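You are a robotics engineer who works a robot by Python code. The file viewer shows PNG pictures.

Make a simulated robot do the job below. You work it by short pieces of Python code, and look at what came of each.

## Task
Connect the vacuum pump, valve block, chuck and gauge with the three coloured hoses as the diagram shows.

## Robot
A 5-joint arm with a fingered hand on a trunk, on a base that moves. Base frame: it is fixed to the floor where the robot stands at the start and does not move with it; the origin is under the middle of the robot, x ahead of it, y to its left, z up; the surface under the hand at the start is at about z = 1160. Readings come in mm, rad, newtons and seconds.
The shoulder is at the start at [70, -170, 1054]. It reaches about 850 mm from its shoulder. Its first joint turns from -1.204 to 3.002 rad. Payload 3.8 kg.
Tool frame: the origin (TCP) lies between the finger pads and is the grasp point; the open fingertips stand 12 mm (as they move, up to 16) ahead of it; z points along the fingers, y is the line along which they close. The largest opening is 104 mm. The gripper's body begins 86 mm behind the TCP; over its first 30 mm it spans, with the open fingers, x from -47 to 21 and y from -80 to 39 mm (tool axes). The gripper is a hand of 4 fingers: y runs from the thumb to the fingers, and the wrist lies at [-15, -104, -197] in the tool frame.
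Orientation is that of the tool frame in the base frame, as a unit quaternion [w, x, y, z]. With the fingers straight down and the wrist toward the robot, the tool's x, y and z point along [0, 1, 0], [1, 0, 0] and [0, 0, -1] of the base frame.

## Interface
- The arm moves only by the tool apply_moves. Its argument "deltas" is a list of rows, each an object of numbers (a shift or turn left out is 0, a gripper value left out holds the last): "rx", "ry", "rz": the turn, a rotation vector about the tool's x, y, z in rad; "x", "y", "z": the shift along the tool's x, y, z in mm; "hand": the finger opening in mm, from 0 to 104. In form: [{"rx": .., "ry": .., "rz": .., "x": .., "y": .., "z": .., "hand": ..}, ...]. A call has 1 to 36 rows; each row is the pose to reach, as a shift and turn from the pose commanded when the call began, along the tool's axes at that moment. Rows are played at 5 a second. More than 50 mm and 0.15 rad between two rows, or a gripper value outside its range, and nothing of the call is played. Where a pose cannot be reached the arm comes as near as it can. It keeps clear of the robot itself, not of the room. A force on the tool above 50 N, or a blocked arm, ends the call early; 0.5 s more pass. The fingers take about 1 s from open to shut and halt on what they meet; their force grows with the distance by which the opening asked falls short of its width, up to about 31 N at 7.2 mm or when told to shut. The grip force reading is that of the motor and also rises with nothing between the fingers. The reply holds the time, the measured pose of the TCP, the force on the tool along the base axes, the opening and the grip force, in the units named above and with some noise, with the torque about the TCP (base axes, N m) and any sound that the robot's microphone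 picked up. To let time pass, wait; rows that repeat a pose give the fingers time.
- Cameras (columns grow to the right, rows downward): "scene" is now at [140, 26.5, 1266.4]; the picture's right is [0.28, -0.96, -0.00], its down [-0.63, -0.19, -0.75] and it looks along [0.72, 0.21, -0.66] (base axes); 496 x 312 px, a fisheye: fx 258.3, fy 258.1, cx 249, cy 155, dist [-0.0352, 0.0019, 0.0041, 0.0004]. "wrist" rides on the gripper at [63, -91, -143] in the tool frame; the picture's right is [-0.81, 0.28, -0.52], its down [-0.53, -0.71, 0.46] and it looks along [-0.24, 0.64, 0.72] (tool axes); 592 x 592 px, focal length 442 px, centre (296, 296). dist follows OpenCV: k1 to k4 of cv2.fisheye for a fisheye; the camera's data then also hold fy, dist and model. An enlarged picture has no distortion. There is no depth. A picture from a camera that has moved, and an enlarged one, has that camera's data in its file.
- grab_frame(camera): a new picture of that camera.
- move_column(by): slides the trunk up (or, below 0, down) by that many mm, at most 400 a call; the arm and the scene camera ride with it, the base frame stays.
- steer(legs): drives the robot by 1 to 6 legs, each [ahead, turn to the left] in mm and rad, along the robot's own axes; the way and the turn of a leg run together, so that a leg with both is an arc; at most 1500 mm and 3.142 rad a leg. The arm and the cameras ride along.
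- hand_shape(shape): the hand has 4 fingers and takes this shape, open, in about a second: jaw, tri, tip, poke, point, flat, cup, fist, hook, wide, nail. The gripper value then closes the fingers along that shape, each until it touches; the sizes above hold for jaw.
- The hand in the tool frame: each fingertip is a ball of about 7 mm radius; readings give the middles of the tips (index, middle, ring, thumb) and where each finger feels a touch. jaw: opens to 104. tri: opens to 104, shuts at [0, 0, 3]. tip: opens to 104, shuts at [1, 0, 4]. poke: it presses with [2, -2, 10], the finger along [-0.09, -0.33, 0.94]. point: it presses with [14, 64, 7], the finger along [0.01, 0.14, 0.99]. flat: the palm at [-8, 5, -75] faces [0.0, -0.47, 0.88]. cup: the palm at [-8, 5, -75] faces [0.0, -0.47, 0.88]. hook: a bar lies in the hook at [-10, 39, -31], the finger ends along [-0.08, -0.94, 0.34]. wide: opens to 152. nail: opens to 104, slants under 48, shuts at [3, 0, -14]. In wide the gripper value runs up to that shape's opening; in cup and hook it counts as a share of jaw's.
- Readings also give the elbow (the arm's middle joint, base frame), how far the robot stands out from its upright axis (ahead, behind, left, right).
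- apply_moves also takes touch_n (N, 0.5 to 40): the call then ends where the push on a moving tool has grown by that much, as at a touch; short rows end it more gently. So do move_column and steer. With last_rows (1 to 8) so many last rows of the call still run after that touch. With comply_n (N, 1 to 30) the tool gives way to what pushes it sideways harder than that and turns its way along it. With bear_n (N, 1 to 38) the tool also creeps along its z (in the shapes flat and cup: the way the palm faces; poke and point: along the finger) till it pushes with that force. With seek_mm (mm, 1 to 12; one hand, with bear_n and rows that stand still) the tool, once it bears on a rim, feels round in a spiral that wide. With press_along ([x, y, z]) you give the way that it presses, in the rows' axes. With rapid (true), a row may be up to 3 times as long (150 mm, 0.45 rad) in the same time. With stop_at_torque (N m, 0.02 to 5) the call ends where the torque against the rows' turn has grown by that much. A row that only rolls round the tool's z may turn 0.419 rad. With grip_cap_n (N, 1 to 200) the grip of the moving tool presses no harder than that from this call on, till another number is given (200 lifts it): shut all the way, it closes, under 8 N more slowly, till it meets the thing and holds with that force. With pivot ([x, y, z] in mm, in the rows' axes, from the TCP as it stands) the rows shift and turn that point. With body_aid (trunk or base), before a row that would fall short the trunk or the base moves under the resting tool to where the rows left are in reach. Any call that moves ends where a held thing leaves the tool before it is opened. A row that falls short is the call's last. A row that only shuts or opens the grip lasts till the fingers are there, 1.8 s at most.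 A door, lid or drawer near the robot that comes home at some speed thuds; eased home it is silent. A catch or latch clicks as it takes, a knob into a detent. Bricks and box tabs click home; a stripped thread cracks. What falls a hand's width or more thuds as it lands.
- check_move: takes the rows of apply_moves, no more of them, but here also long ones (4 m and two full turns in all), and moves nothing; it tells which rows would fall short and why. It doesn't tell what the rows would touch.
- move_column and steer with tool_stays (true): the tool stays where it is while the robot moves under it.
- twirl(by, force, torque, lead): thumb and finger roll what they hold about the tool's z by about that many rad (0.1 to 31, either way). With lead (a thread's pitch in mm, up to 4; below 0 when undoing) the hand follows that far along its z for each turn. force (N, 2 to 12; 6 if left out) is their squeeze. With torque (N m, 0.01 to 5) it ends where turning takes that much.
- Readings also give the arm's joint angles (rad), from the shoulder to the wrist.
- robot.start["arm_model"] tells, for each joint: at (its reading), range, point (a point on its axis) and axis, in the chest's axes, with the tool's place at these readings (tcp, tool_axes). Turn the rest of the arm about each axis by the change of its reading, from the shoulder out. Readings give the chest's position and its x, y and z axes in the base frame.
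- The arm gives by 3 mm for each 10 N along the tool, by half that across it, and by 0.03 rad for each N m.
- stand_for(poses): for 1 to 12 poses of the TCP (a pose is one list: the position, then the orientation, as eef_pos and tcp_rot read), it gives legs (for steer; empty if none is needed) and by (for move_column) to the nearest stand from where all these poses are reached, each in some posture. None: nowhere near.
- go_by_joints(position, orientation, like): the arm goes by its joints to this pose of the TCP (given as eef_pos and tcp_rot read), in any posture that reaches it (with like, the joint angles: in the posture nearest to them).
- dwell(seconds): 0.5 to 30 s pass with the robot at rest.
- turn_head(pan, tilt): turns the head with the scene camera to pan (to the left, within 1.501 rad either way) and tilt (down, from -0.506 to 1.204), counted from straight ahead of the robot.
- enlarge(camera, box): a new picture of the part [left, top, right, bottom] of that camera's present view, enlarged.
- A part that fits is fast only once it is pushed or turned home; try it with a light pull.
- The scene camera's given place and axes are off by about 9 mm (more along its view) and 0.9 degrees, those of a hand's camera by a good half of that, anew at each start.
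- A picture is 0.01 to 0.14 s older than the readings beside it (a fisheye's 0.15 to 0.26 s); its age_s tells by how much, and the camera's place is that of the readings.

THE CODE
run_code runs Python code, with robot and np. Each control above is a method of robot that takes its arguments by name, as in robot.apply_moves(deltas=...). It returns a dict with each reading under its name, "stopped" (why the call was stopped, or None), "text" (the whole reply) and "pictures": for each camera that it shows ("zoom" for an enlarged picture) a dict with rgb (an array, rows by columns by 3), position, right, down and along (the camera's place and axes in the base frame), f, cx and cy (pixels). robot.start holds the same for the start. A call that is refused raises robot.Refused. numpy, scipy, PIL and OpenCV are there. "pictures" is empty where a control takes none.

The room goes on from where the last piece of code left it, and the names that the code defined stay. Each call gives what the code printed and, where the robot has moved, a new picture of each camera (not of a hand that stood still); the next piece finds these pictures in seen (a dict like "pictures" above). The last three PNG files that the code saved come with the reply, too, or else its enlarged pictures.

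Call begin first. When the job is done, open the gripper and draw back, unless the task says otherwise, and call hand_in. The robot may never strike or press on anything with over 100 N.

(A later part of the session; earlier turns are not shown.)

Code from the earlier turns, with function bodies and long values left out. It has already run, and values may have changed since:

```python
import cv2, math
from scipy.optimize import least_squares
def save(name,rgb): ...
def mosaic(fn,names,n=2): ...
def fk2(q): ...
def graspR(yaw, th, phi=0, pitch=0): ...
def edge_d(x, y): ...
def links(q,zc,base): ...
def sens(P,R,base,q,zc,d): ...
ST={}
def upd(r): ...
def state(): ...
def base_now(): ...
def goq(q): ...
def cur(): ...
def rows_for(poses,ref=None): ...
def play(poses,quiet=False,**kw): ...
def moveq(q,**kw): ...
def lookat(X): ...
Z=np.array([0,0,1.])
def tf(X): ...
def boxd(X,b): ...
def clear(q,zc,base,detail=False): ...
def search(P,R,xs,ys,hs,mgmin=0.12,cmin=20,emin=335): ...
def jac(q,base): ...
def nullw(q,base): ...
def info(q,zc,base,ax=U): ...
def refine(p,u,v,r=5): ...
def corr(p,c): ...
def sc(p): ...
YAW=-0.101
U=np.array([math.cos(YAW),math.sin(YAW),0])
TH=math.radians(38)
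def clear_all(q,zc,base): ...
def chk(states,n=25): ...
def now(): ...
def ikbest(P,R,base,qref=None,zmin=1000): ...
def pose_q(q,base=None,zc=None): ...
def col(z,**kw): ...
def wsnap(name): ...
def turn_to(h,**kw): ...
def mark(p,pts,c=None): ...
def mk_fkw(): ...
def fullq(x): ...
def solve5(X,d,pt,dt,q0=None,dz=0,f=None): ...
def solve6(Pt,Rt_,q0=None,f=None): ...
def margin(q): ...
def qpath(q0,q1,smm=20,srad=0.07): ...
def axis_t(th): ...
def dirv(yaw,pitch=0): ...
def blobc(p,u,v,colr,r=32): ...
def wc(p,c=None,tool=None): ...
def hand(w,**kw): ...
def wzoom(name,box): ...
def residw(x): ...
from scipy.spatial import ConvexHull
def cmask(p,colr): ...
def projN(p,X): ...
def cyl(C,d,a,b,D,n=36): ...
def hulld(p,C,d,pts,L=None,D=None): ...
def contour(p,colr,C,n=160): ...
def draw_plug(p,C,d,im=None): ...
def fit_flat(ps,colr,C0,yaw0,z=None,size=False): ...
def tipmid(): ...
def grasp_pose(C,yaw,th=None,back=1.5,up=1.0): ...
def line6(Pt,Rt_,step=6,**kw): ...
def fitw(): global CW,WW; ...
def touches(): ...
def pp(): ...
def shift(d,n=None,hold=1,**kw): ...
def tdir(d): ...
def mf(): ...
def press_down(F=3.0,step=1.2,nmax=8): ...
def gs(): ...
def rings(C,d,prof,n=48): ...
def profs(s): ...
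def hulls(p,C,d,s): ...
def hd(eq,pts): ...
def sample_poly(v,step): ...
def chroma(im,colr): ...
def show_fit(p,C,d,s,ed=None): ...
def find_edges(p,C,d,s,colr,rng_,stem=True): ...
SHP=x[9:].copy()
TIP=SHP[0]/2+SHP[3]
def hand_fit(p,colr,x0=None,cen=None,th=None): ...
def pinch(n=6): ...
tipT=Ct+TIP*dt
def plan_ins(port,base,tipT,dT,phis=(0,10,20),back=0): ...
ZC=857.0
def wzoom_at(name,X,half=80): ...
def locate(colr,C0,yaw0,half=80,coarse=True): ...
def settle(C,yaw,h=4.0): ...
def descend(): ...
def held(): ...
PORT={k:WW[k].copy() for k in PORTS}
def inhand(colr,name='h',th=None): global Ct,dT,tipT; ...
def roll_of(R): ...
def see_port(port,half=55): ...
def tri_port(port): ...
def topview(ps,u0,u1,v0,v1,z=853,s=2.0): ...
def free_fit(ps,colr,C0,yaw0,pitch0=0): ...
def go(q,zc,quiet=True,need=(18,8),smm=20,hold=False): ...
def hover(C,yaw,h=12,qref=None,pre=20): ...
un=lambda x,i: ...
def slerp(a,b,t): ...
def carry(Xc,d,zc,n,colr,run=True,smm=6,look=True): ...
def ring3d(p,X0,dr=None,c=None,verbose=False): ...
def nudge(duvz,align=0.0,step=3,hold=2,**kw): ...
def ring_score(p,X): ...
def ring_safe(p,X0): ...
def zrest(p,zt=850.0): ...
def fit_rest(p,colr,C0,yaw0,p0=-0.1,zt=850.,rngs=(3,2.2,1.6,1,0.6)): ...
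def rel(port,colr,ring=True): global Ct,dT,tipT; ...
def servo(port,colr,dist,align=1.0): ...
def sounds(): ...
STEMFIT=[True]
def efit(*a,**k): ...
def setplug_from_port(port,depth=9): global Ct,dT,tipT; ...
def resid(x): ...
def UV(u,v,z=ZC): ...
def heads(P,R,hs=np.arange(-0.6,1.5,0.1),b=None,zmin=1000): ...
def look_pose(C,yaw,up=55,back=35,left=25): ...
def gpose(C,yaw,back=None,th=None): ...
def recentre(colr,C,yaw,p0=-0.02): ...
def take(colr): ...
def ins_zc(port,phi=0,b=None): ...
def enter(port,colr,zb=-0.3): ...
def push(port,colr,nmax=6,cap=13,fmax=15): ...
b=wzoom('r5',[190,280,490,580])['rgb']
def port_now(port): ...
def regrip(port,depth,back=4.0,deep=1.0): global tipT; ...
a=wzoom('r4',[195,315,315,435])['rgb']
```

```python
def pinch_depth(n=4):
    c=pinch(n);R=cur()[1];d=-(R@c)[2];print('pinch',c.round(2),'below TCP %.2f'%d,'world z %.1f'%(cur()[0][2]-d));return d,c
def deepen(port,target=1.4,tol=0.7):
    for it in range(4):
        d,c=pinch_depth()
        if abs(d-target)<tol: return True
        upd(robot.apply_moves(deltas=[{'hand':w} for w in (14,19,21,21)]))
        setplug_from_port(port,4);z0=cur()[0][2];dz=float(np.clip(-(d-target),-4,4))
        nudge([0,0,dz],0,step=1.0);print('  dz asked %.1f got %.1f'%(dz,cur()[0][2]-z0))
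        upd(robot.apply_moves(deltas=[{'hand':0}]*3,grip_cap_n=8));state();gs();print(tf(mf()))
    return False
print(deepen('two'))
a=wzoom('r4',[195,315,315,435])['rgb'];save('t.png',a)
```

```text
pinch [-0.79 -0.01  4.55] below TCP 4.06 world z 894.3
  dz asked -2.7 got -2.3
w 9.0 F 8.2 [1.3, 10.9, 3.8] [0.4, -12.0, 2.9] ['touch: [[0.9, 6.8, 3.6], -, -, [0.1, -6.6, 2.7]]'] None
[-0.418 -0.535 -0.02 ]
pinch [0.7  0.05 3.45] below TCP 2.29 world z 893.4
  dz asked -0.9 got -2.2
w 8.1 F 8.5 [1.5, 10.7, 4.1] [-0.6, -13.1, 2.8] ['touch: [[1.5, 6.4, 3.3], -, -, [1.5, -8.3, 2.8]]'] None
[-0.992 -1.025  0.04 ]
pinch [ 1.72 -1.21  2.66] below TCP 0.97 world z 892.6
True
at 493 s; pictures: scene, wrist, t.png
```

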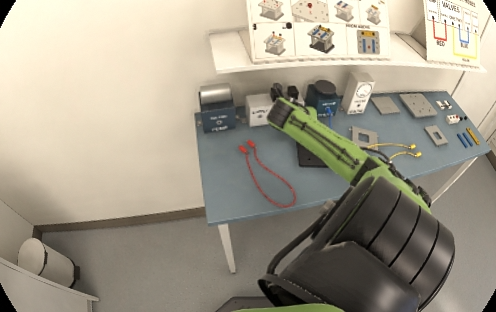

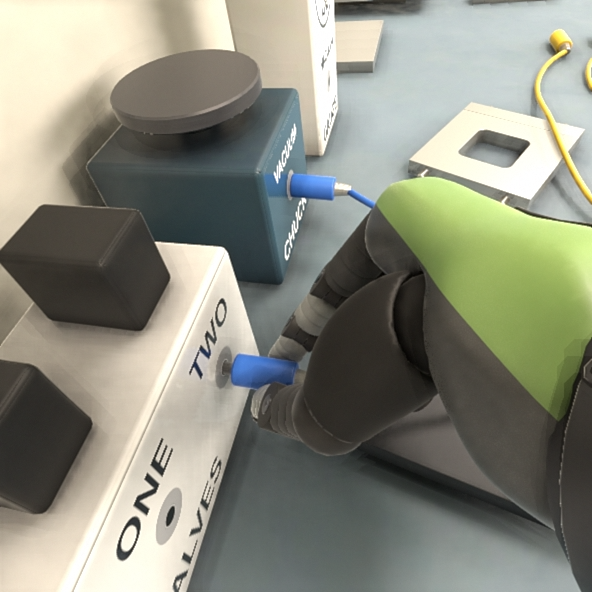

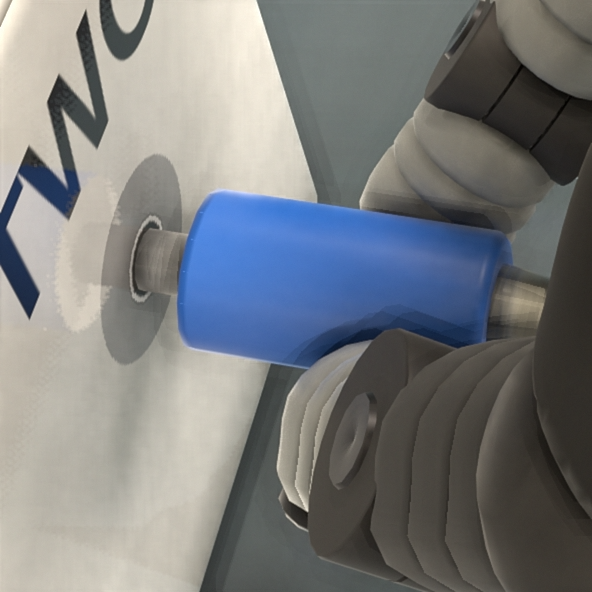

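```python
upd(robot.apply_moves(deltas=[{'hand':0}]*2,grip_cap_n=15));state();gs()
sn,ims=push('two','blue',9,cap=15);mosaic('t.png',ims[-2:])
```

```text
w 8.0 F 15.2 [3.7, 9.8, 5.2] [1.3, -12.3, 1.7] ['touch: [[4.0, 6.3, 4.1], -, -, [2.2, -7.2, 2.1]]'] None
F [-5.  -1.1 -0.1] [] [634.9 325.2 893.5] w 8.3 F 14.8 [4.9, 10.4, 4.8] [2.1, -12.1, 2.0] ['touch: [[5.2, 7.4, 4.3], -, -, [1.8, -6.6, 2.1]]'] None
F [-7.9 -1.6 -0.4] [] [635.6 326.  893.3] w 8.5 F 15.0 [3.7, 9.8, 4.4] [2.1, -12.1, 2.0] ['touch: [[5.3, 5.7, 4.1], -, -, [1.7, -6.4, 2.0]]'] None
F [-10.2  -1.2   0.4] [] [635.9 325.8 892.9] w 8.6 F 15.4 [3.6, 10.3, 4.3] [2.1, -12.1, 2.0] ['touch: [[4.6, 6.4, 3.5], -, -, [2.8, -6.9, 2.2]]'] None
F [-11.9  -0.5   0.1] [] [636.5 326.3 893.6] w 8.6 F 15.5 [3.6, 10.3, 4.3] [2.1, -12.1, 2.0] ['touch: [[4.3, 7.1, 3.1], -, -, [3.2, -6.9, 1.6]]'] None
F [-9.1 -0.2  0.4] ['heard: snap'] [640.5 326.  893. ] w 8.6 F 14.7 [3.6, 10.3, 4.3] [2.6, -11.6, 2.0] ['touch: [[5.1, 5.7, 2.8], -, -, [2.8, -6.9, 2.7]]'] None
at 499 s; pictures: scene, wrist, t.png
```

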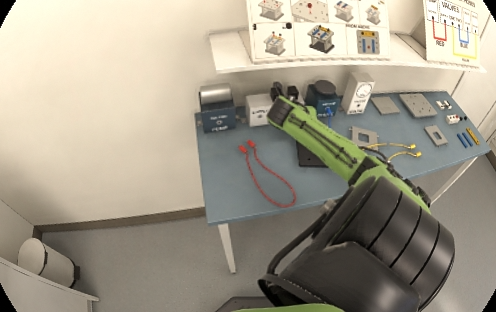

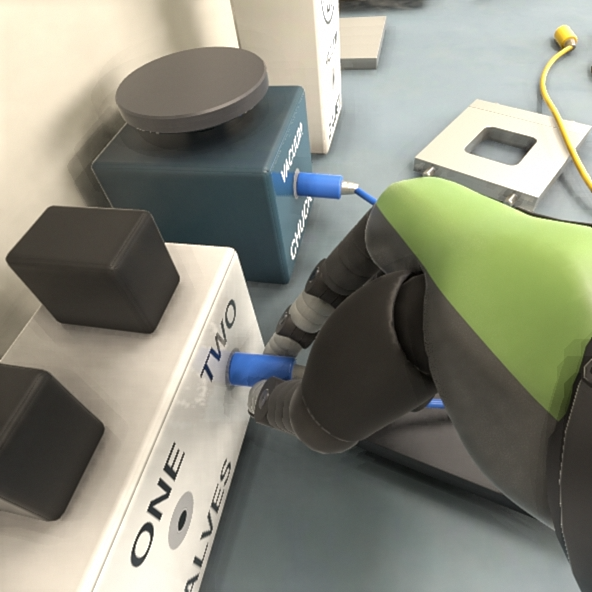

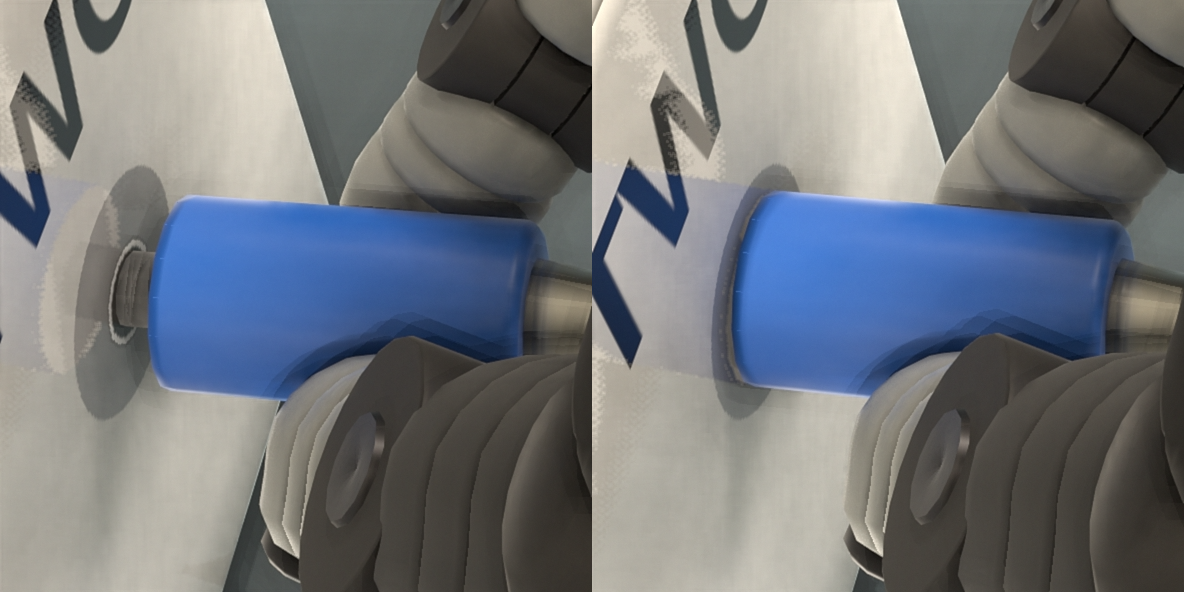

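```python
def finish(port):
    setplug_from_port(port,9)
    for i in range(2):
        nudge([1.3,0,0],0,step=0.7);F=tf(mf());print('seat F',F.round(1),sounds(),tf(cur()[0]).round(1))
        if F[0]<-11: break
    for i in range(9):
        nudge([-1.8,0,0],0,step=0.9);F=tf(mf());print('pull F',F.round(1),sounds(),tf(cur()[0]).round(1))
        if F[0]>2.5: break
    im0=wzoom('r4',[195,315,315,435])['rgb']
    for i in range(4):
        nudge([1.8,0,0],0,step=0.9);F=tf(mf())
        if F[0]<-1: break
    print('F',F.round(1))
    upd(robot.apply_moves(deltas=[{'hand':w} for w in (14,20,25,25)],grip_cap_n=8));gs()
    nudge([-3,0,8],0,step=2,touch_n=4);print(tf(mf()),touches(),ST['stopped'])
    upd(robot.move_column(by=24,touch_n=4));print(ST['stopped'])
    nudge([-30,0,0],0,step=5);state();print(tf(cur()[0]))
    return im0,wzoom_at('done_'+port,PORT[port]-15*U,70)['rgb']
mosaic('t.png',finish('two'))
```

```text
seat F [-11.7   0.8   0.2] [] [640.8 326.  893. ]
pull F [-8.4  0.6 -0.1] [] [640.4 326.  892.9]
pull F [-5.2  1.  -0.3] [] [639.6 325.5 893.5]
pull F [-1.9  0.8 -0.1] [] [639.3 326.4 893.5]
pull F [-1.1  2.8 -0.2] [] [639.3 326.2 893.7]
pull F [2.1 1.6 0.3] [] [638.8 326.3 894.9]
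pull F [3.9 1.  0. ] [] [637.9 326.1 893. ]
F [-3.   1.7  0.3]
w 22.3 F 0.1 [-0.3, 18.9, 5.2] [0.0, -21.1, 3.4] [] None
[-0.285 -0.059 -0.16 ] [] None
None
[607.821 327.052 925.9  ]
at 516 s; pictures: scene, wrist, t.png
```

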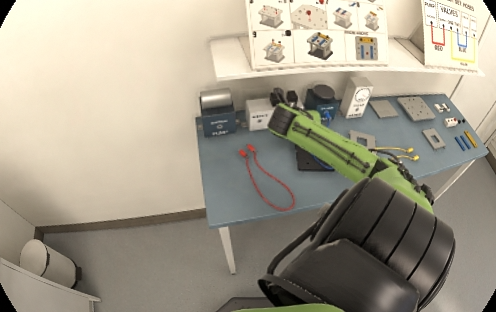

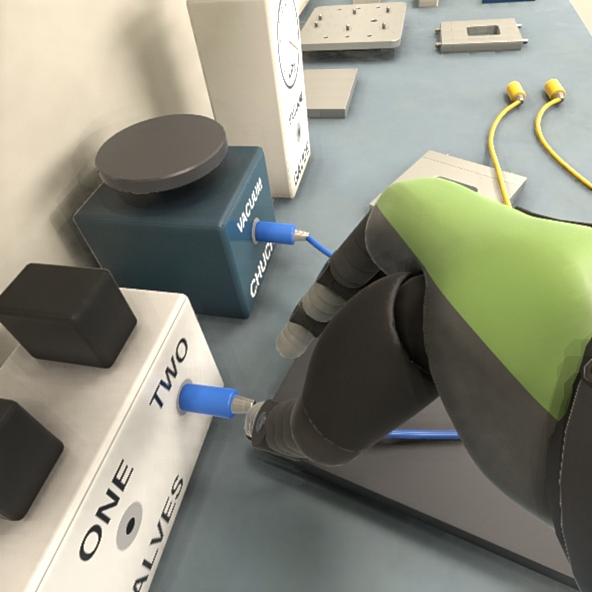

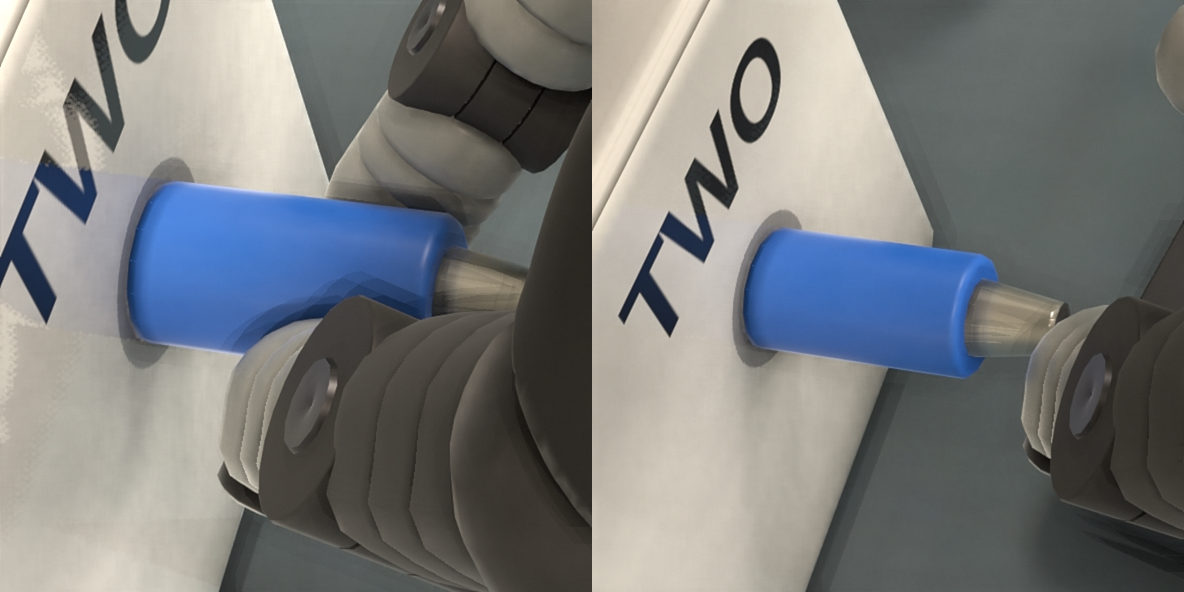

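```python
STEMFIT[0]=True
C2=UV(584,494);y2=0.40;C1=UV(567,523.5);y1=0.40
print('red2');heads(*gpose(C2,y2))
print('supply');heads(PORT['supply']-16*U,graspR(YAW,TH,0.05))
print('red1');heads(*gpose(C1,y1))
for phi in (0.05,0.25):
    print('pump',phi);heads(PORT['pump']-16*U,graspR(YAW,TH,phi))
```

```text
red2
  h 0.40 [ 0.21  0.7   2.17 -1.82  1.86] 1102 0.19 (8, -2, 'table', 'table')
  h 0.50 [-0.1   0.84  2.09 -1.58  2.17] 1186 0.42 (41, -2, 'table', 'table')
  h 0.60 [-0.32  0.96  2.02 -1.45  2.44] 1235 0.5 (41, -2, 'table', 'table')
  h 0.70 [-0.52  1.06  1.95 -1.35  2.7 ] 1269 0.3 (41, -2, 'table', 'table')
  h 1.00 [-1.06  1.26  1.79 -1.17 -2.87] 1327 0.09 (41, -2, 'table', 'table')
supply
  h 0.60 [ 0.09  0.85  1.72 -1.78  2.45] 1230 0.23 (38, 1, 'pump', 'valve')
  h 0.70 [-0.09  0.85  1.54 -1.55  2.65] 1322 0.35 (38, 1, 'pump', 'valve')
  h 0.80 [-0.18  0.83  1.36 -1.37  2.79] 1385 0.21 (38, 1, 'pump', 'valve')
  h 0.90 [-0.24  0.81  1.17 -1.22  2.9 ] 1433 0.11 (38, 1, 'pump', 'valve')
red1
  h 0.50 [ 0.05  0.78  2.24 -1.83  2.05] 1127 0.18 (23, -2, 'table', 'table')
  h 0.60 [-0.24  0.92  2.15 -1.63  2.37] 1198 0.36 (41, -2, 'table', 'table')
  h 0.70 [-0.46  1.03  2.07 -1.5   2.64] 1243 0.36 (41, -2, 'table', 'table')
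  h 0.80 [-0.65  1.11  2.   -1.42  2.89] 1276 0.11 (41, -2, 'table', 'table')
pump 0.05
  h 0.90 [-0.03  0.83  1.57 -1.77  2.74] 1304 0.24 (44, 1, 'pump', 'pump')
  h 1.00 [-0.12  0.79  1.34 -1.55  2.88] 1383 0.12 (44, 1, 'pump', 'pump')
pump 0.25
  h 0.70 [ 0.25  0.72  1.74 -1.9   2.52] 1218 0.11 (44, 1, 'pump', 'pump')
  h 0.80 [ 0.05  0.71  1.51 -1.57  2.73] 1341 0.27 (44, 1, 'pump', 'pump')
  h 0.90 [-0.04  0.7   1.28 -1.35  2.86] 1415 0.14 (44, 1, 'pump', 'pump')
at 516 s; pictures: none, as the robot has not moved
```

```python
def look_state(C,yaw,b,up=55,back=35,left=25):
    Pg,Rg=gpose(C,yaw);P=Pg+[0,0,up]-back*dirv(yaw)+left*dirv(yaw+math.pi/2)
    s=ikbest(P,Rg,b);return s[0],s[1]
b=now()[2];bb=np.r_[b[:2],0.68]
q,zc=look_state(C2,y2,bb,up=65);print(q,zc,tf(pose_q(q,b,zc)[0]),chk([(q,zc,b),(q,zc,bb)]))
go(q,zc,quiet=False,need=(18,30))
turn_to(0.68);state();print(ST['robot x, y, heading'])
v1=wzoom_at('v1',C2,70);pc=wc(v1)
C2,y2,e=fit_flat([pc],'red',C2,y2,z=ZC)
C2,y2,p2,im0=fit_rest(v1,'red',C2,y2,-0.02,rngs=(2,1.4,1,.6));save('t.png',im0)
```

```text
[-0.601  1.12   0.     2.146  0.    -1.492  2.786] 1308.834666905934 [504.407 381.805 926.815] [(100, 'shelf', 0, np.float64(1.0)), (63, 'table', 0, np.float64(0.0))]
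[(39, 'shelf', 1, np.float64(0.09)), (38, 'valve', 0, np.float64(0.0))] 4
{'stopped': None, 'time_s': 518.4, 'eef_pos': [539.3, 327.1, 925.4], 'tcp_rot': [-0.034, 0.941, 0.096, 0.322], 'ft_force': [0.2, -0.5, 0.4], 'moment': [0.01, 0.02, 0.04], 'gripper_width': 22.3, 'grip_force': 0.1, 'joint angles': [-0.606, 1.121, 0.0, 2.138, 0.0, -1.484, 2.787], 'robot x, y, heading': [-3.0, 605.6, 0.487], 'chest position': [-2.4, 604.9, 1310.4]}
[-1.7, 601.6, 0.681]
plug [629.3 431.9 857. ] [582.5 493.1 857. ] yaw 0.377 pitch -0.0 rel tips [ 37.4 -25.2 -64.6] [106, 27]
at 520 s; pictures: scene, wrist, t.png
```

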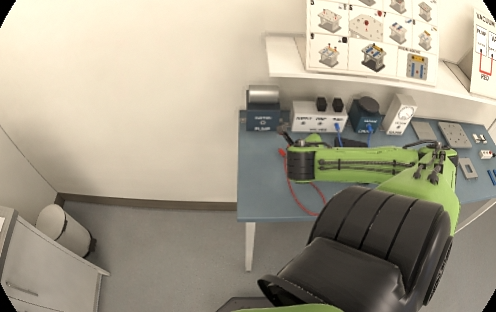

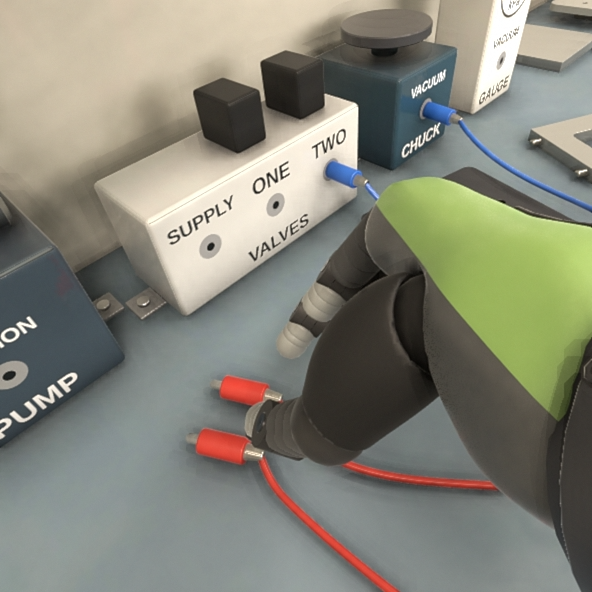

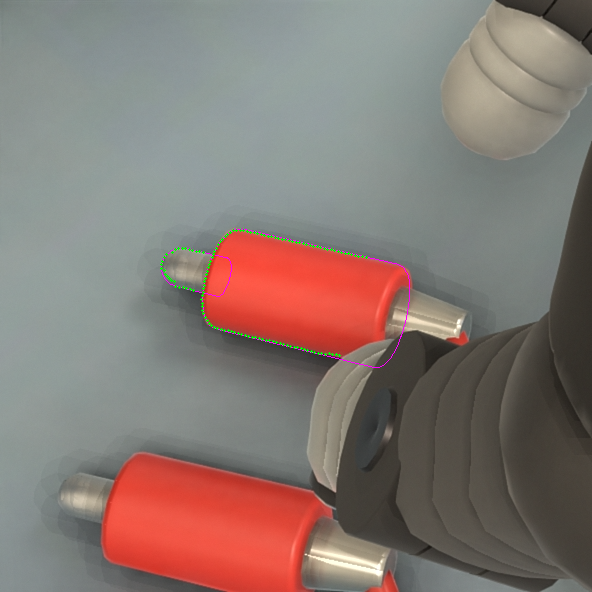

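```python
hover(C2,y2,11,pre=15)
C2,y2,p2,im=recentre('red',C2,y2)
im0,im1=take('red');mosaic('t.png',[im0,im1]);pinch_depth()
```

```text
hover q [-0.47  1.04  1.97 -1.4   2.66] 1272 margin 0.34
hover err [ 0.7 -0.2  9.5] [-0.1 -0.1  0.2] None
plug [629.1 431.9 857. ] [582.4 493.1 857. ] yaw 0.374 pitch -0.0 rel tips [  2.4  -0.6 -10.7] [71, 29]
[625.1, 429.3, 865.9] None [] [ 0.   -0.3   0.08]
[624.8, 430.7, 862.6] [ 0.03 -0.87  6.03] ['touch: [[-5.2, 18.9, 11.4], -, -, [-4.6, -21.3, 10.5]]']
w 5.0 F 6.5 [0.0, 12.7, 4.8] [1.8, -12.4, 3.8] ['touch: [[-2.9, 10.5, 10.1], -, -, [-2.2, -10.3, 10.1]]'] None
w 8.5 F 3.6 [1.6, 12.8, 4.4] [1.1, -11.9, 2.5] ['touch: [[-0.2, 8.5, 4.9], -, -, [0.4, -6.0, 5.2]]'] None
w 8.5 F 3.6 [1.6, 12.8, 4.4] [1.1, -11.9, 2.5] ['touch: [[-0.2, 8.4, 5.4], -, -, [-0.6, -6.1, 5.0]]'] None
C [1.36 0.31 6.92] ahead of pinch 2.1 yaw -2.2 pitch 1.4 sd [0.3 0.5] tip [19.22  1.17 20.2 ]
[ 0.12  0.2  -0.3 ] [624.9, 429.7, 887.3] [-1.3, 604.5, 1287.5]
pinch [0.33 0.44 4.55] below TCP 3.39 world z 883.9
at 536 s; pictures: scene, wrist, t.png
```

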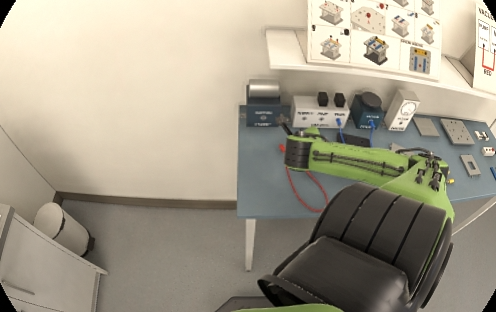

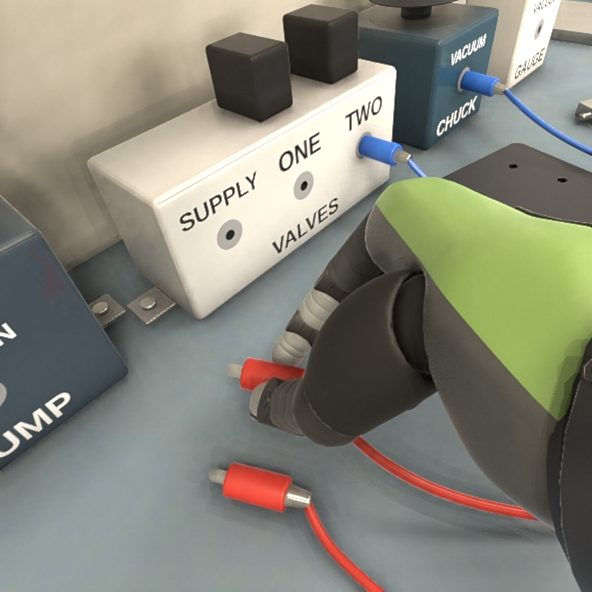

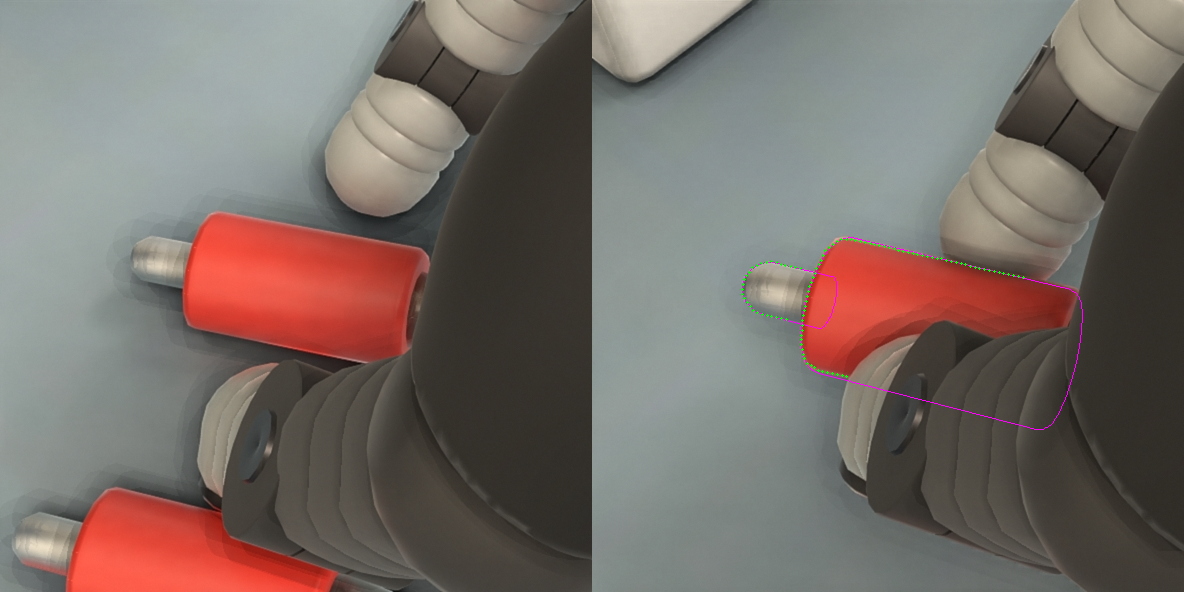

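```python
z2=ins_zc('supply',3)
carry(PORT['supply']-(TIP+22)*U+[0,0,1],U,z2,4,'red',run=False)
im=carry(PORT['supply']-(TIP+22)*U+[0,0,1],U,z2,4,'red')
servo('supply','red',11);im1=servo('supply','red',4.5)
e,X,im2,ok=rel('supply','red')
mosaic('t.png',[im1,im2])
```

```text
[(3, array([-0.11,  0.84,  1.58, -1.54,  2.62]), 1333, np.float64(0.38))]
1 [-0.4   0.97  1.9  -1.45  2.64] 1299 e 0.0 roll 0 (70, 26, 'table', 'table')
2 [-0.32  0.92  1.83 -1.5   2.64] 1310 e 0.0 roll 1 (74, 30, 'table', 'table')
3 [-0.25  0.88  1.75 -1.55  2.65] 1322 e 0.0 roll 2 (70, 33, 'shelf', 'table')
4 [-0.18  0.84  1.66 -1.58  2.67] 1333 e 0.0 roll 2 (65, 34, 'shelf', 'valve')
w 11.7 F 3.7 [1.5, 12.8, 4.5] [1.9, -12.0, 2.6] ['touch: [[-0.2, 7.7, 4.9], -, -, [1.2, -6.0, 3.8]]'] None
C [1.29 0.03 6.13] ahead of pinch 1.4 yaw -1.1 pitch 1.9 sd [0.3 0.5] tip [19.28  0.45 19.25]
w 11.7 F 3.3 [1.5, 12.8, 4.5] [1.8, -11.6, 2.8] ['touch: [[0.1, 8.5, 4.9], -, -, [0.6, -6.5, 3.1]]'] None
C [ 1.27 -0.02  6.11] ahead of pinch 1.6 yaw -1.3 pitch 2.1 sd [0.3 0.5] tip [19.3   0.48 19.18]
w 11.8 F 4.1 [1.5, 12.8, 4.5] [1.8, -11.6, 2.8] ['touch: [[0.0, 7.7, 5.3], -, -, [0.5, -5.5, 4.0]]'] None
C [ 1.31 -0.17  5.93] ahead of pinch 1.4 yaw -1.1 pitch 2.8 sd [0.3 0.5] tip [19.49  0.25 18.78]
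w 11.8 F 3.3 [1.5, 12.8, 4.5] [1.8, -11.6, 2.8] ['touch: [[0.3, 7.6, 5.2], -, -, [0.7, -6.2, 4.2]]'] None
C [ 1.28 -0.16  6.  ] ahead of pinch 1.4 yaw -1.0 pitch 3.1 sd [0.3 0.5] tip [19.55  0.23 18.74]
C [ 1.37 -0.38  5.66] ahead of pinch 1.2 yaw -1.1 pitch 3.2 sd [0.3 0.5] tip [19.66  0.03 18.36]
   port [663.  447.  894.8] tip-port [-24.7   0.1  -0.1] dir yaw 1.2 pitch 1.6 F [-0.3  0.  -0.3] roll 2
w 11.8 F 3.3 [1.5, 12.8, 4.5] [1.8, -11.6, 2.8] ['touch: [[-0.4, 7.7, 5.4], -, -, [0.9, -5.1, 4.7]]'] None
C [1.1  0.16 6.57] ahead of pinch 1.5 yaw -1.0 pitch 3.3 sd [0.3 0.5] tip [19.41  0.54 19.24]
   port [663.6 447.8 895.7] tip-port [-10.5  -0.1  -1. ] dir yaw -0.0 pitch 0.3 F [-0.  -0.1  0.1] roll 2
w 11.8 F 3.7 [1.5, 12.8, 4.5] [1.8, -11.6, 2.8] ['touch: [[0.5, 8.2, 5.7], -, -, [1.2, -5.5, 3.8]]'] None
C [ 1.16 -0.05  6.26] ahead of pinch 1.4 yaw -0.9 pitch 3.2 sd [0.3 0.5] tip [19.46  0.3  18.96]
   port [662.8 447.6 894.5] tip-port [-4.5  0.2 -0.2] dir yaw 0.2 pitch -0.0 F [ 0.4 -0.3 -0.4] roll 2
at 560 s; pictures: scene, wrist, t.png
```

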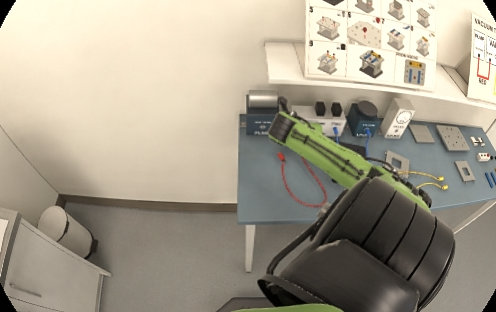

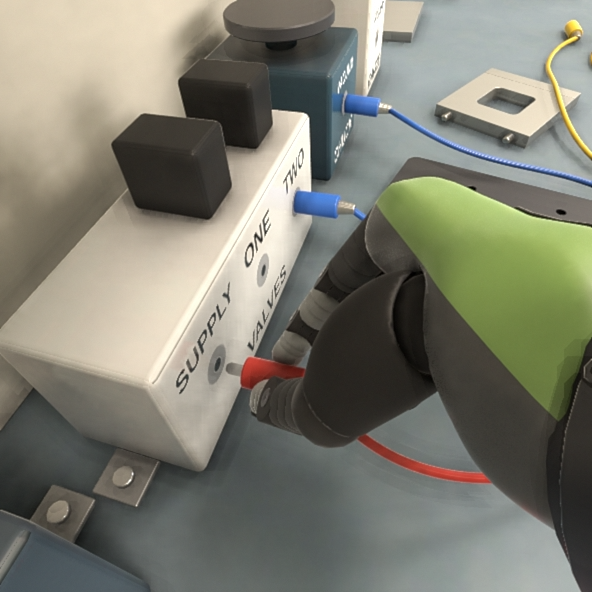

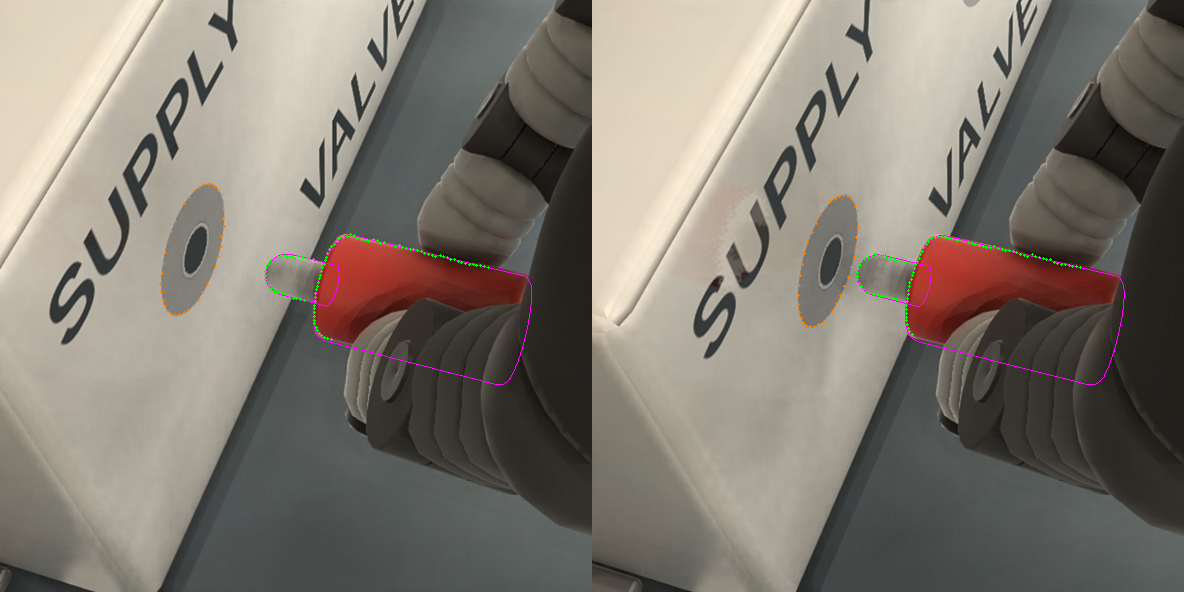

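```python
im1,im2=enter('supply','red')
sn,ims=push('supply','red',5,cap=13,fmax=6.3)
mosaic('t.png',[im2,ims[-1]])
```

```text
C [1.13 0.01 6.37] ahead of pinch 2.1 yaw -0.7 pitch 3.3 sd [0.3 0.5] tip [19.44  0.29 19.05]
   port [663.1 447.4 894.2] tip-port [-4.6  0.5  0.2] dir yaw 0.4 pitch 0.2 F [ 0.2  0.1 -0.1] roll 2
w 11.8 F 3.5 [1.5, 12.8, 4.5] [1.8, -11.6, 2.8] ['touch: [[0.6, 7.9, 4.9], -, -, [1.2, -4.6, 3.4]]'] None
C [1.12 0.07 6.51] ahead of pinch 1.8 yaw -0.6 pitch 3.5 sd [0.4 0.5] tip [19.47  0.32 19.12]
   port [663.7 447.1 895.3] tip-port [-1.1  0.  -0.6] dir yaw 0.5 pitch 0.4 F [-0.1 -0.1 -0.5] roll 2
w 11.8 F 3.6 [1.2, 12.3, 4.2] [1.1, -11.8, 3.8] ['touch: [[0.0, 8.8, 5.4], -, -, [1.1, -4.9, 5.5]]'] None
F [-0.909  0.139  0.32 ]
F [-2.3   -0.022 -0.05 ]
w 10.0 F 8.0 [1.3, 10.7, 3.0] [2.1, -11.4, 3.2] ['touch: [[0.4, 6.4, 5.3], -, -, [0.0, -6.1, 5.3]]'] None
Traceback (most recent call last):
  File "code106", line 2, in <module>
    im1,im2=enter('supply','red')
            ~~~~~^^^^^^^^^^^^^^^^
  File "code94", line 15, in enter
    e,X,im2,ok=rel(port,colr)
               ~~~^^^^^^^^^^^
  File "code80", line 4, in rel
    cen=pinch(2);p=wzoom('r',[145,285,325,465]);Ct,dT,im=hand_fit(p,colr,cen=cen);tipT=Ct+TIP*dT
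  File "code50", line 33, in pinch
    state();t=eval(touches()[0].split(':',1)[1].replace('-,','None,').replace(', -]',', None]'));out.append((np.array(t[0])+np.array(t[3]))/2)
                   ~~~~~~~~~^^^
IndexError: list index out of range
at 566 s; pictures: scene, wrist, 861_zoom.png, 865_zoom.png
```

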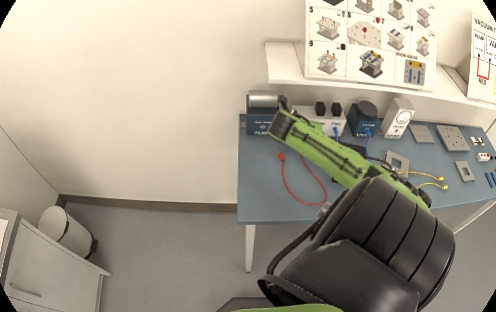

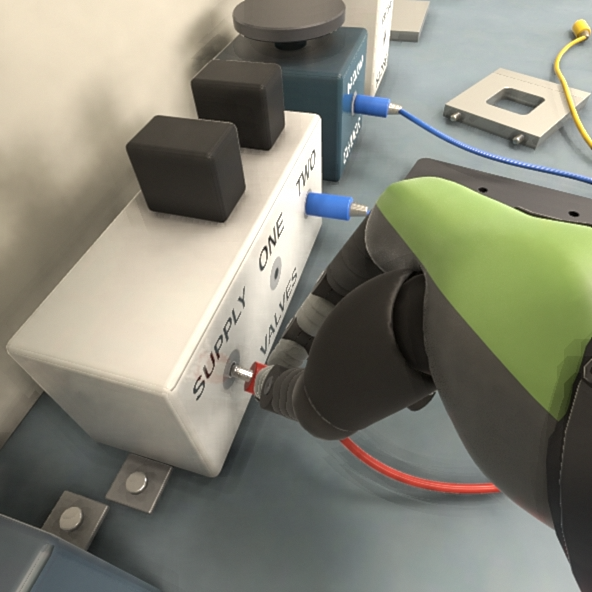

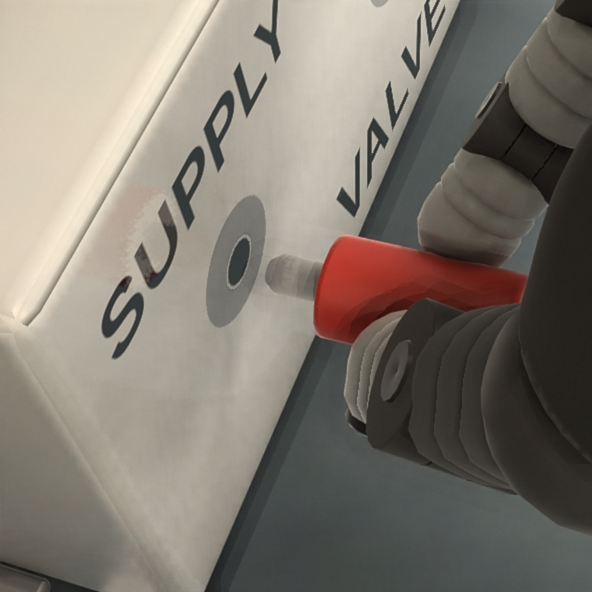

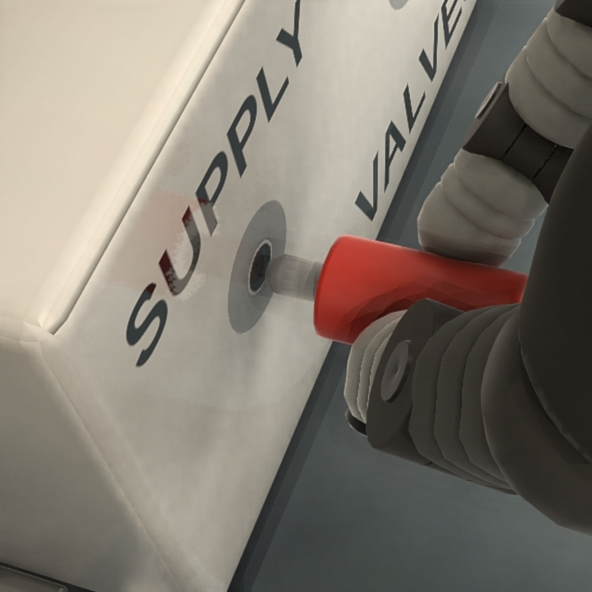

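```python
print(ST['text'])
a=wzoom('r4',[195,315,315,435])['rgb'];b=wzoom('r5',[190,280,490,580])['rgb'];mosaic('t.png',[a,b])
```

```text
time_s: 565.6
eef_pos: [680.5, 379.7, 899.2]
tcp_rot: [-0.005, 0.953, -0.045, 0.3]
ft_force: [-0.2, 0.1, -0.4]
mean force: [-1.85, -0.06, -0.36]
moment: [-0.03, 0.01, 0.03]
gripper_width: 9.1
grip_force: 5.6
shape: tip
fingertips: [[2.2, 5.6, 1.2], [-8.6, -3.2, -58.8], [-25.4, -4.3, -66.8], [3.8, -6.0, 1.8]]
joint angles: [-0.063, 0.824, 0.0, 1.543, 0.0, -1.569, 2.571]
elbow: [327.9, 335.1, 1098.3]
trunk travel left (down, up): [-786.0, 154.0]
robot x, y, heading: [-1.7, 601.6, 0.681]
stands out: [444.0, 272.0, 309.0, 628.0]
chest position: [-1.2, 604.9, 1332.5]
chest axes: [[0.7758, 0.631, -0.0001], [-0.631, 0.7758, 0.0003], [0.0003, -0.0002, 1.0]]
head pan, tilt: [-0.796, 0.913]
at 566 s; pictures: t.png
```

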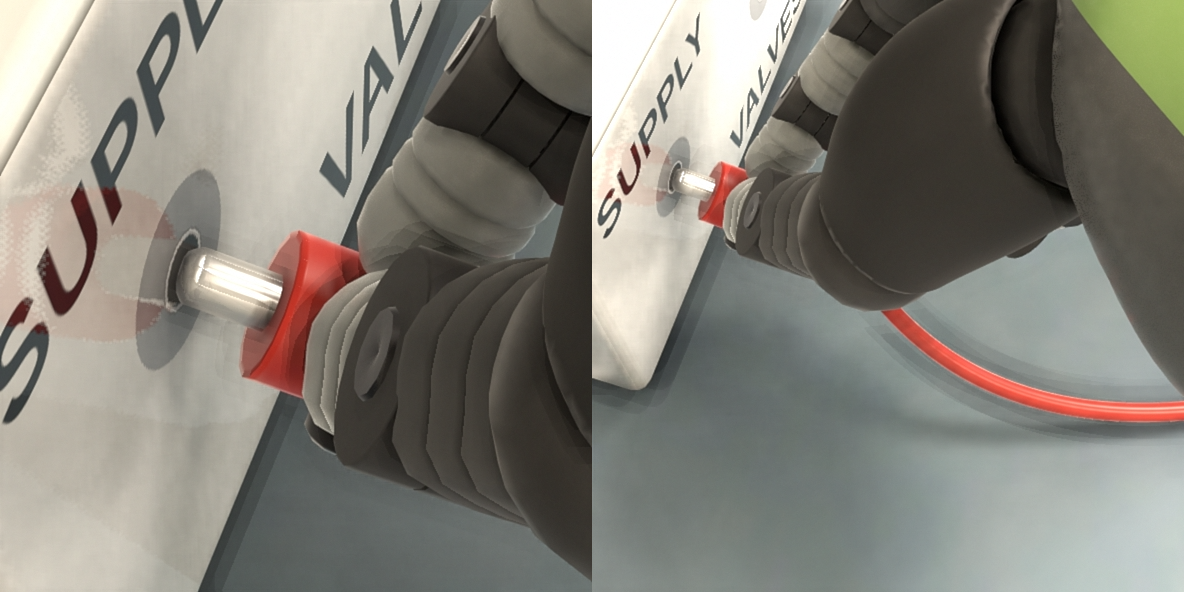

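```python
state();gs();b=wzoom('r5',[170,290,470,590])['rgb'];save('t.png',b)
```

```text
w 0.2 F 8.1 [2.0, 5.9, 4.0] [0.8, -5.1, 3.2] [] None
at 566 s; pictures: scene, wrist, t.png
```

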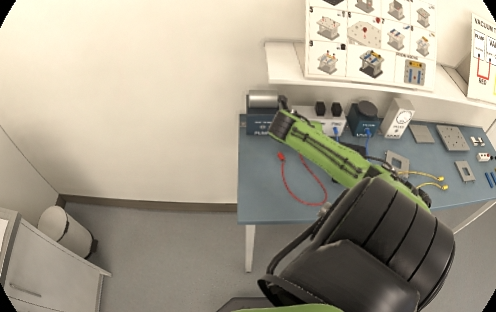

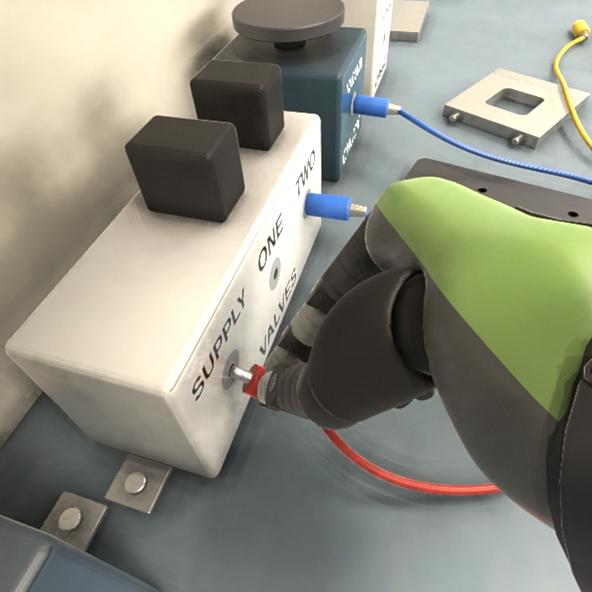

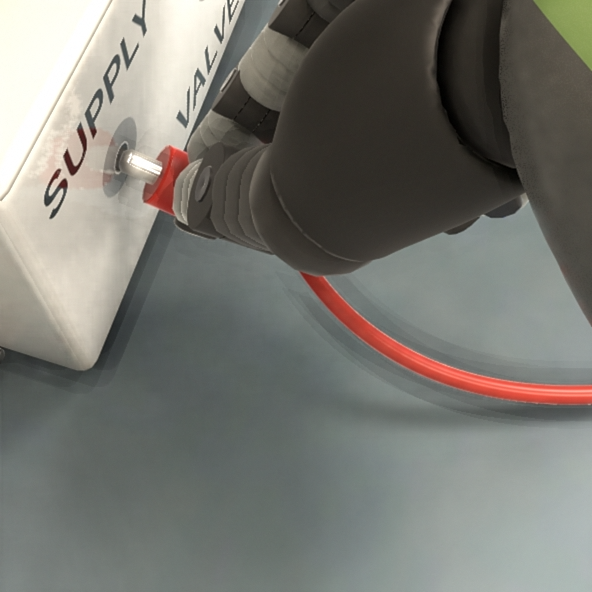

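```python
upd(robot.apply_moves(deltas=[{'hand':w} for w in (6,12,18,24,24)]));state();gs()
p=wzoom('r5',[195,310,335,450]);pc=wc(p)
Xp=UV(663.2,447.3,894.8)
best=None;m=cmask(pc,'red')
for pit in np.radians(np.arange(15,60,3)):
    for yw in np.arange(-0.4,0.3,0.05):
        d=dirv(YAW+yw,pit);C=Xp+[0,0,-0.5]-TIP*d;mm=np.zeros_like(m);cv2.fillPoly(mm,[hulls(pc,C,d,SHP)[0][0].astype(np.int32)],1)
        s_=(mm&m)[:,:330].sum()/(mm|m)[:,:330].sum()
        if best is None or s_>best[0]: best=(s_,C,YAW+yw,pit)
print(best)
un=lambda x,i:(np.array(x[:3]),dirv(x[3],x[4]),SHP)
x,ed,s=efit([pc],'red',np.r_[best[1],best[2],best[3]],un,lambda x:(np.array(x[:3])+TIP*dirv(x[3],x[4])-Xp)/1.0,[1,1,1,.05,.05],rngs=(2.2,1.6,1,0.6),stem=True)
Cr,dr_,_=un(x,0);print(tf(Cr),tf(Cr+TIP*dr_),np.degrees([x[3]-YAW,x[4]]),'tips',tf(cur()[0]+cur()[1]@tipmid()))
mosaic('t.png',[p['rgb'],show_fit(pc,*un(x,0),ed[0])])
```

```text
w 23.9 F 0.0 [-0.2, 18.4, 3.8] [-0.4, -19.7, 2.7] [] None
(np.float64(0.8794526061581808), array([684.129, 378.172, 886.319]), np.float64(-0.0010000000000001397), np.float64(0.3665191429188092))
[640.54  446.76  886.897] [661.775 446.959 893.607] [ 0.535 17.535] tips [640.172 446.942 896.391]
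at 569 s; pictures: scene, wrist, t.png
```

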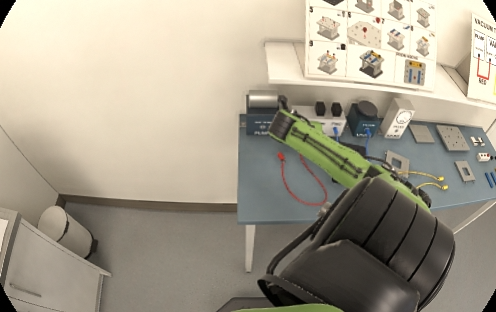

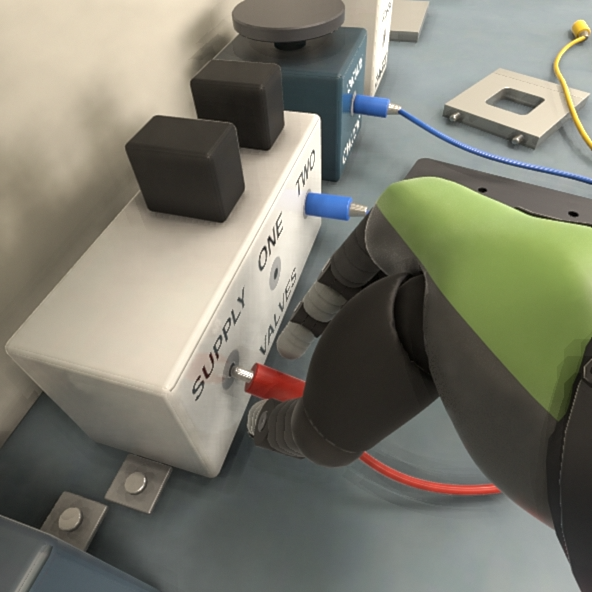

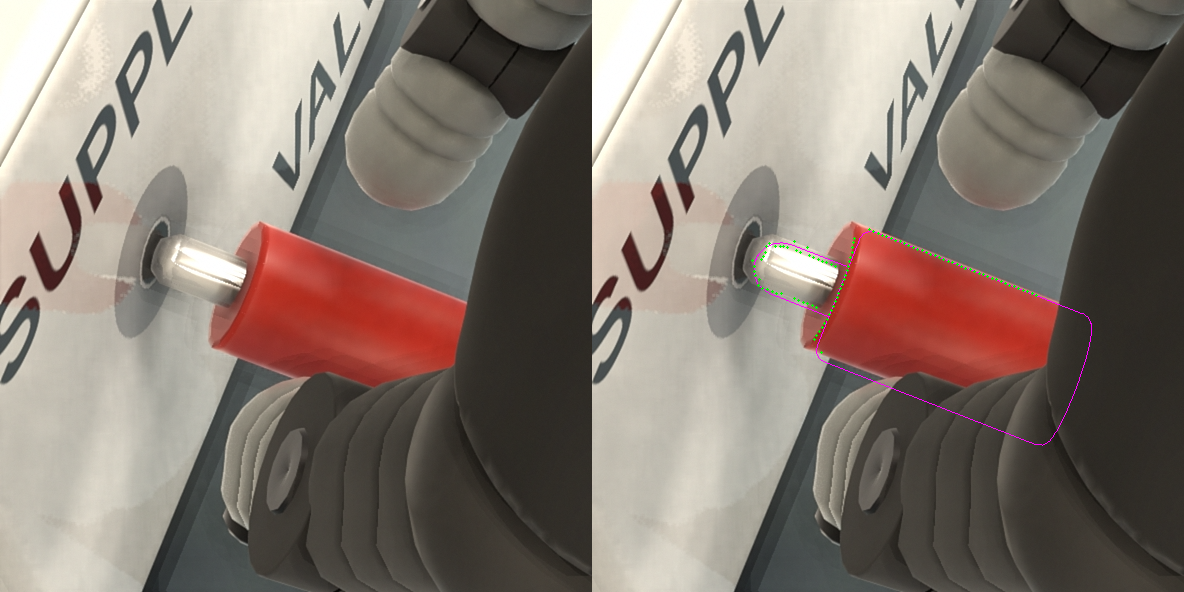

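```python
rim=np.array([(262,222),(266,243),(260,275),(248,305),(232,331),(216,347),(248,233),(238,255),(213,310),(211,330)],float)
side=np.array([(275,226),(465,301),(225,351),(290,372)],float)
def res(x):
    C=x[:3];d=dirv(x[3],x[4]);q=projN(pc,rings(C,d,[(12.6,6.8)],90));h=ConvexHull(q)
    return np.r_[hd(h.equations,rim),hd(hulls(pc,C,d,SHP)[0][1],side),(C+(TIP-2.7)*d-(Xp-2.2*U-0.8*Z))/0.4]
s=least_squares(res,np.r_[Xp-TIP*dirv(YAW,0.6),YAW,0.6],x_scale=[1,1,1,.05,.05]);x=s.x;print(s.fun.round(1))
Cr,dr_=x[:3],dirv(x[3],x[4]);print(tf(Cr),tf(Cr+TIP*dr_),np.degrees([x[3]-YAW,x[4]]),'rear',tf(Cr-23*dr_))
save('t.png',show_fit(pc,Cr,dr_,SHP))
```

```text
[ 0.1 -1.   0.7  0.6 -0.7  1.5  0.4 -2.6  1.5  0.2 -2.  -1.4 -1.2 -4.3 -2.1 -1.5 -1. ]
[643.458 444.236 883.774] [662.53  446.951 894.95 ] [ 8.102 30.12 ] rear [623.762 441.432 872.233]
at 569 s; pictures: t.png
```

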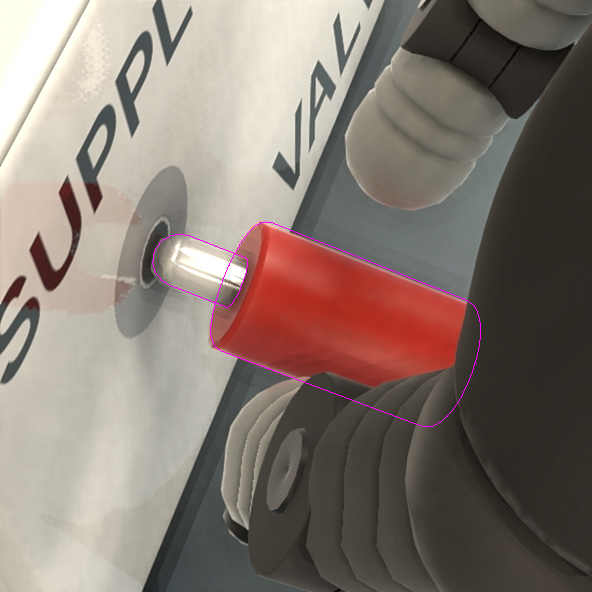

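```python
setplug_from_port('supply',0)
tgt=Cr-3*dr_+0.8*np.array([0.5,0,-0.87])
for it in range(3):
    P,R=cur();d=tf(tgt-(P+R@tipmid()));print(d.round(1))
    if np.abs(d).max()<0.9: break
    nudge(d,0,step=1.5);state();print(touches())
a=wzoom('r5',[195,300,335,440])['rgb']
upd(robot.apply_moves(deltas=[{'hand':0}]*3,grip_cap_n=7));state();gs();print(tf(mf()))
cen=pinch(4);print(cen)
b=wzoom('r5',[195,300,335,440])['rgb'];mosaic('t.png',[a,b])
```

```text
[  1.1  -3.  -14.8]
[]
[ 1.7  0.4 -0.1]
[]
[-1.5 -1.8 -0.2]
[]
w 10.7 F 6.6 [0.7, 10.1, 3.5] [0.3, -12.4, 3.4] ['touch: [[0.0, 6.1, 3.4], -, -, [1.7, -7.9, 2.0]]'] None
[-0.209  0.28  -0.36 ]
[ 0.475 -1.1    2.638]
at 579 s; pictures: scene, wrist, t.png
```

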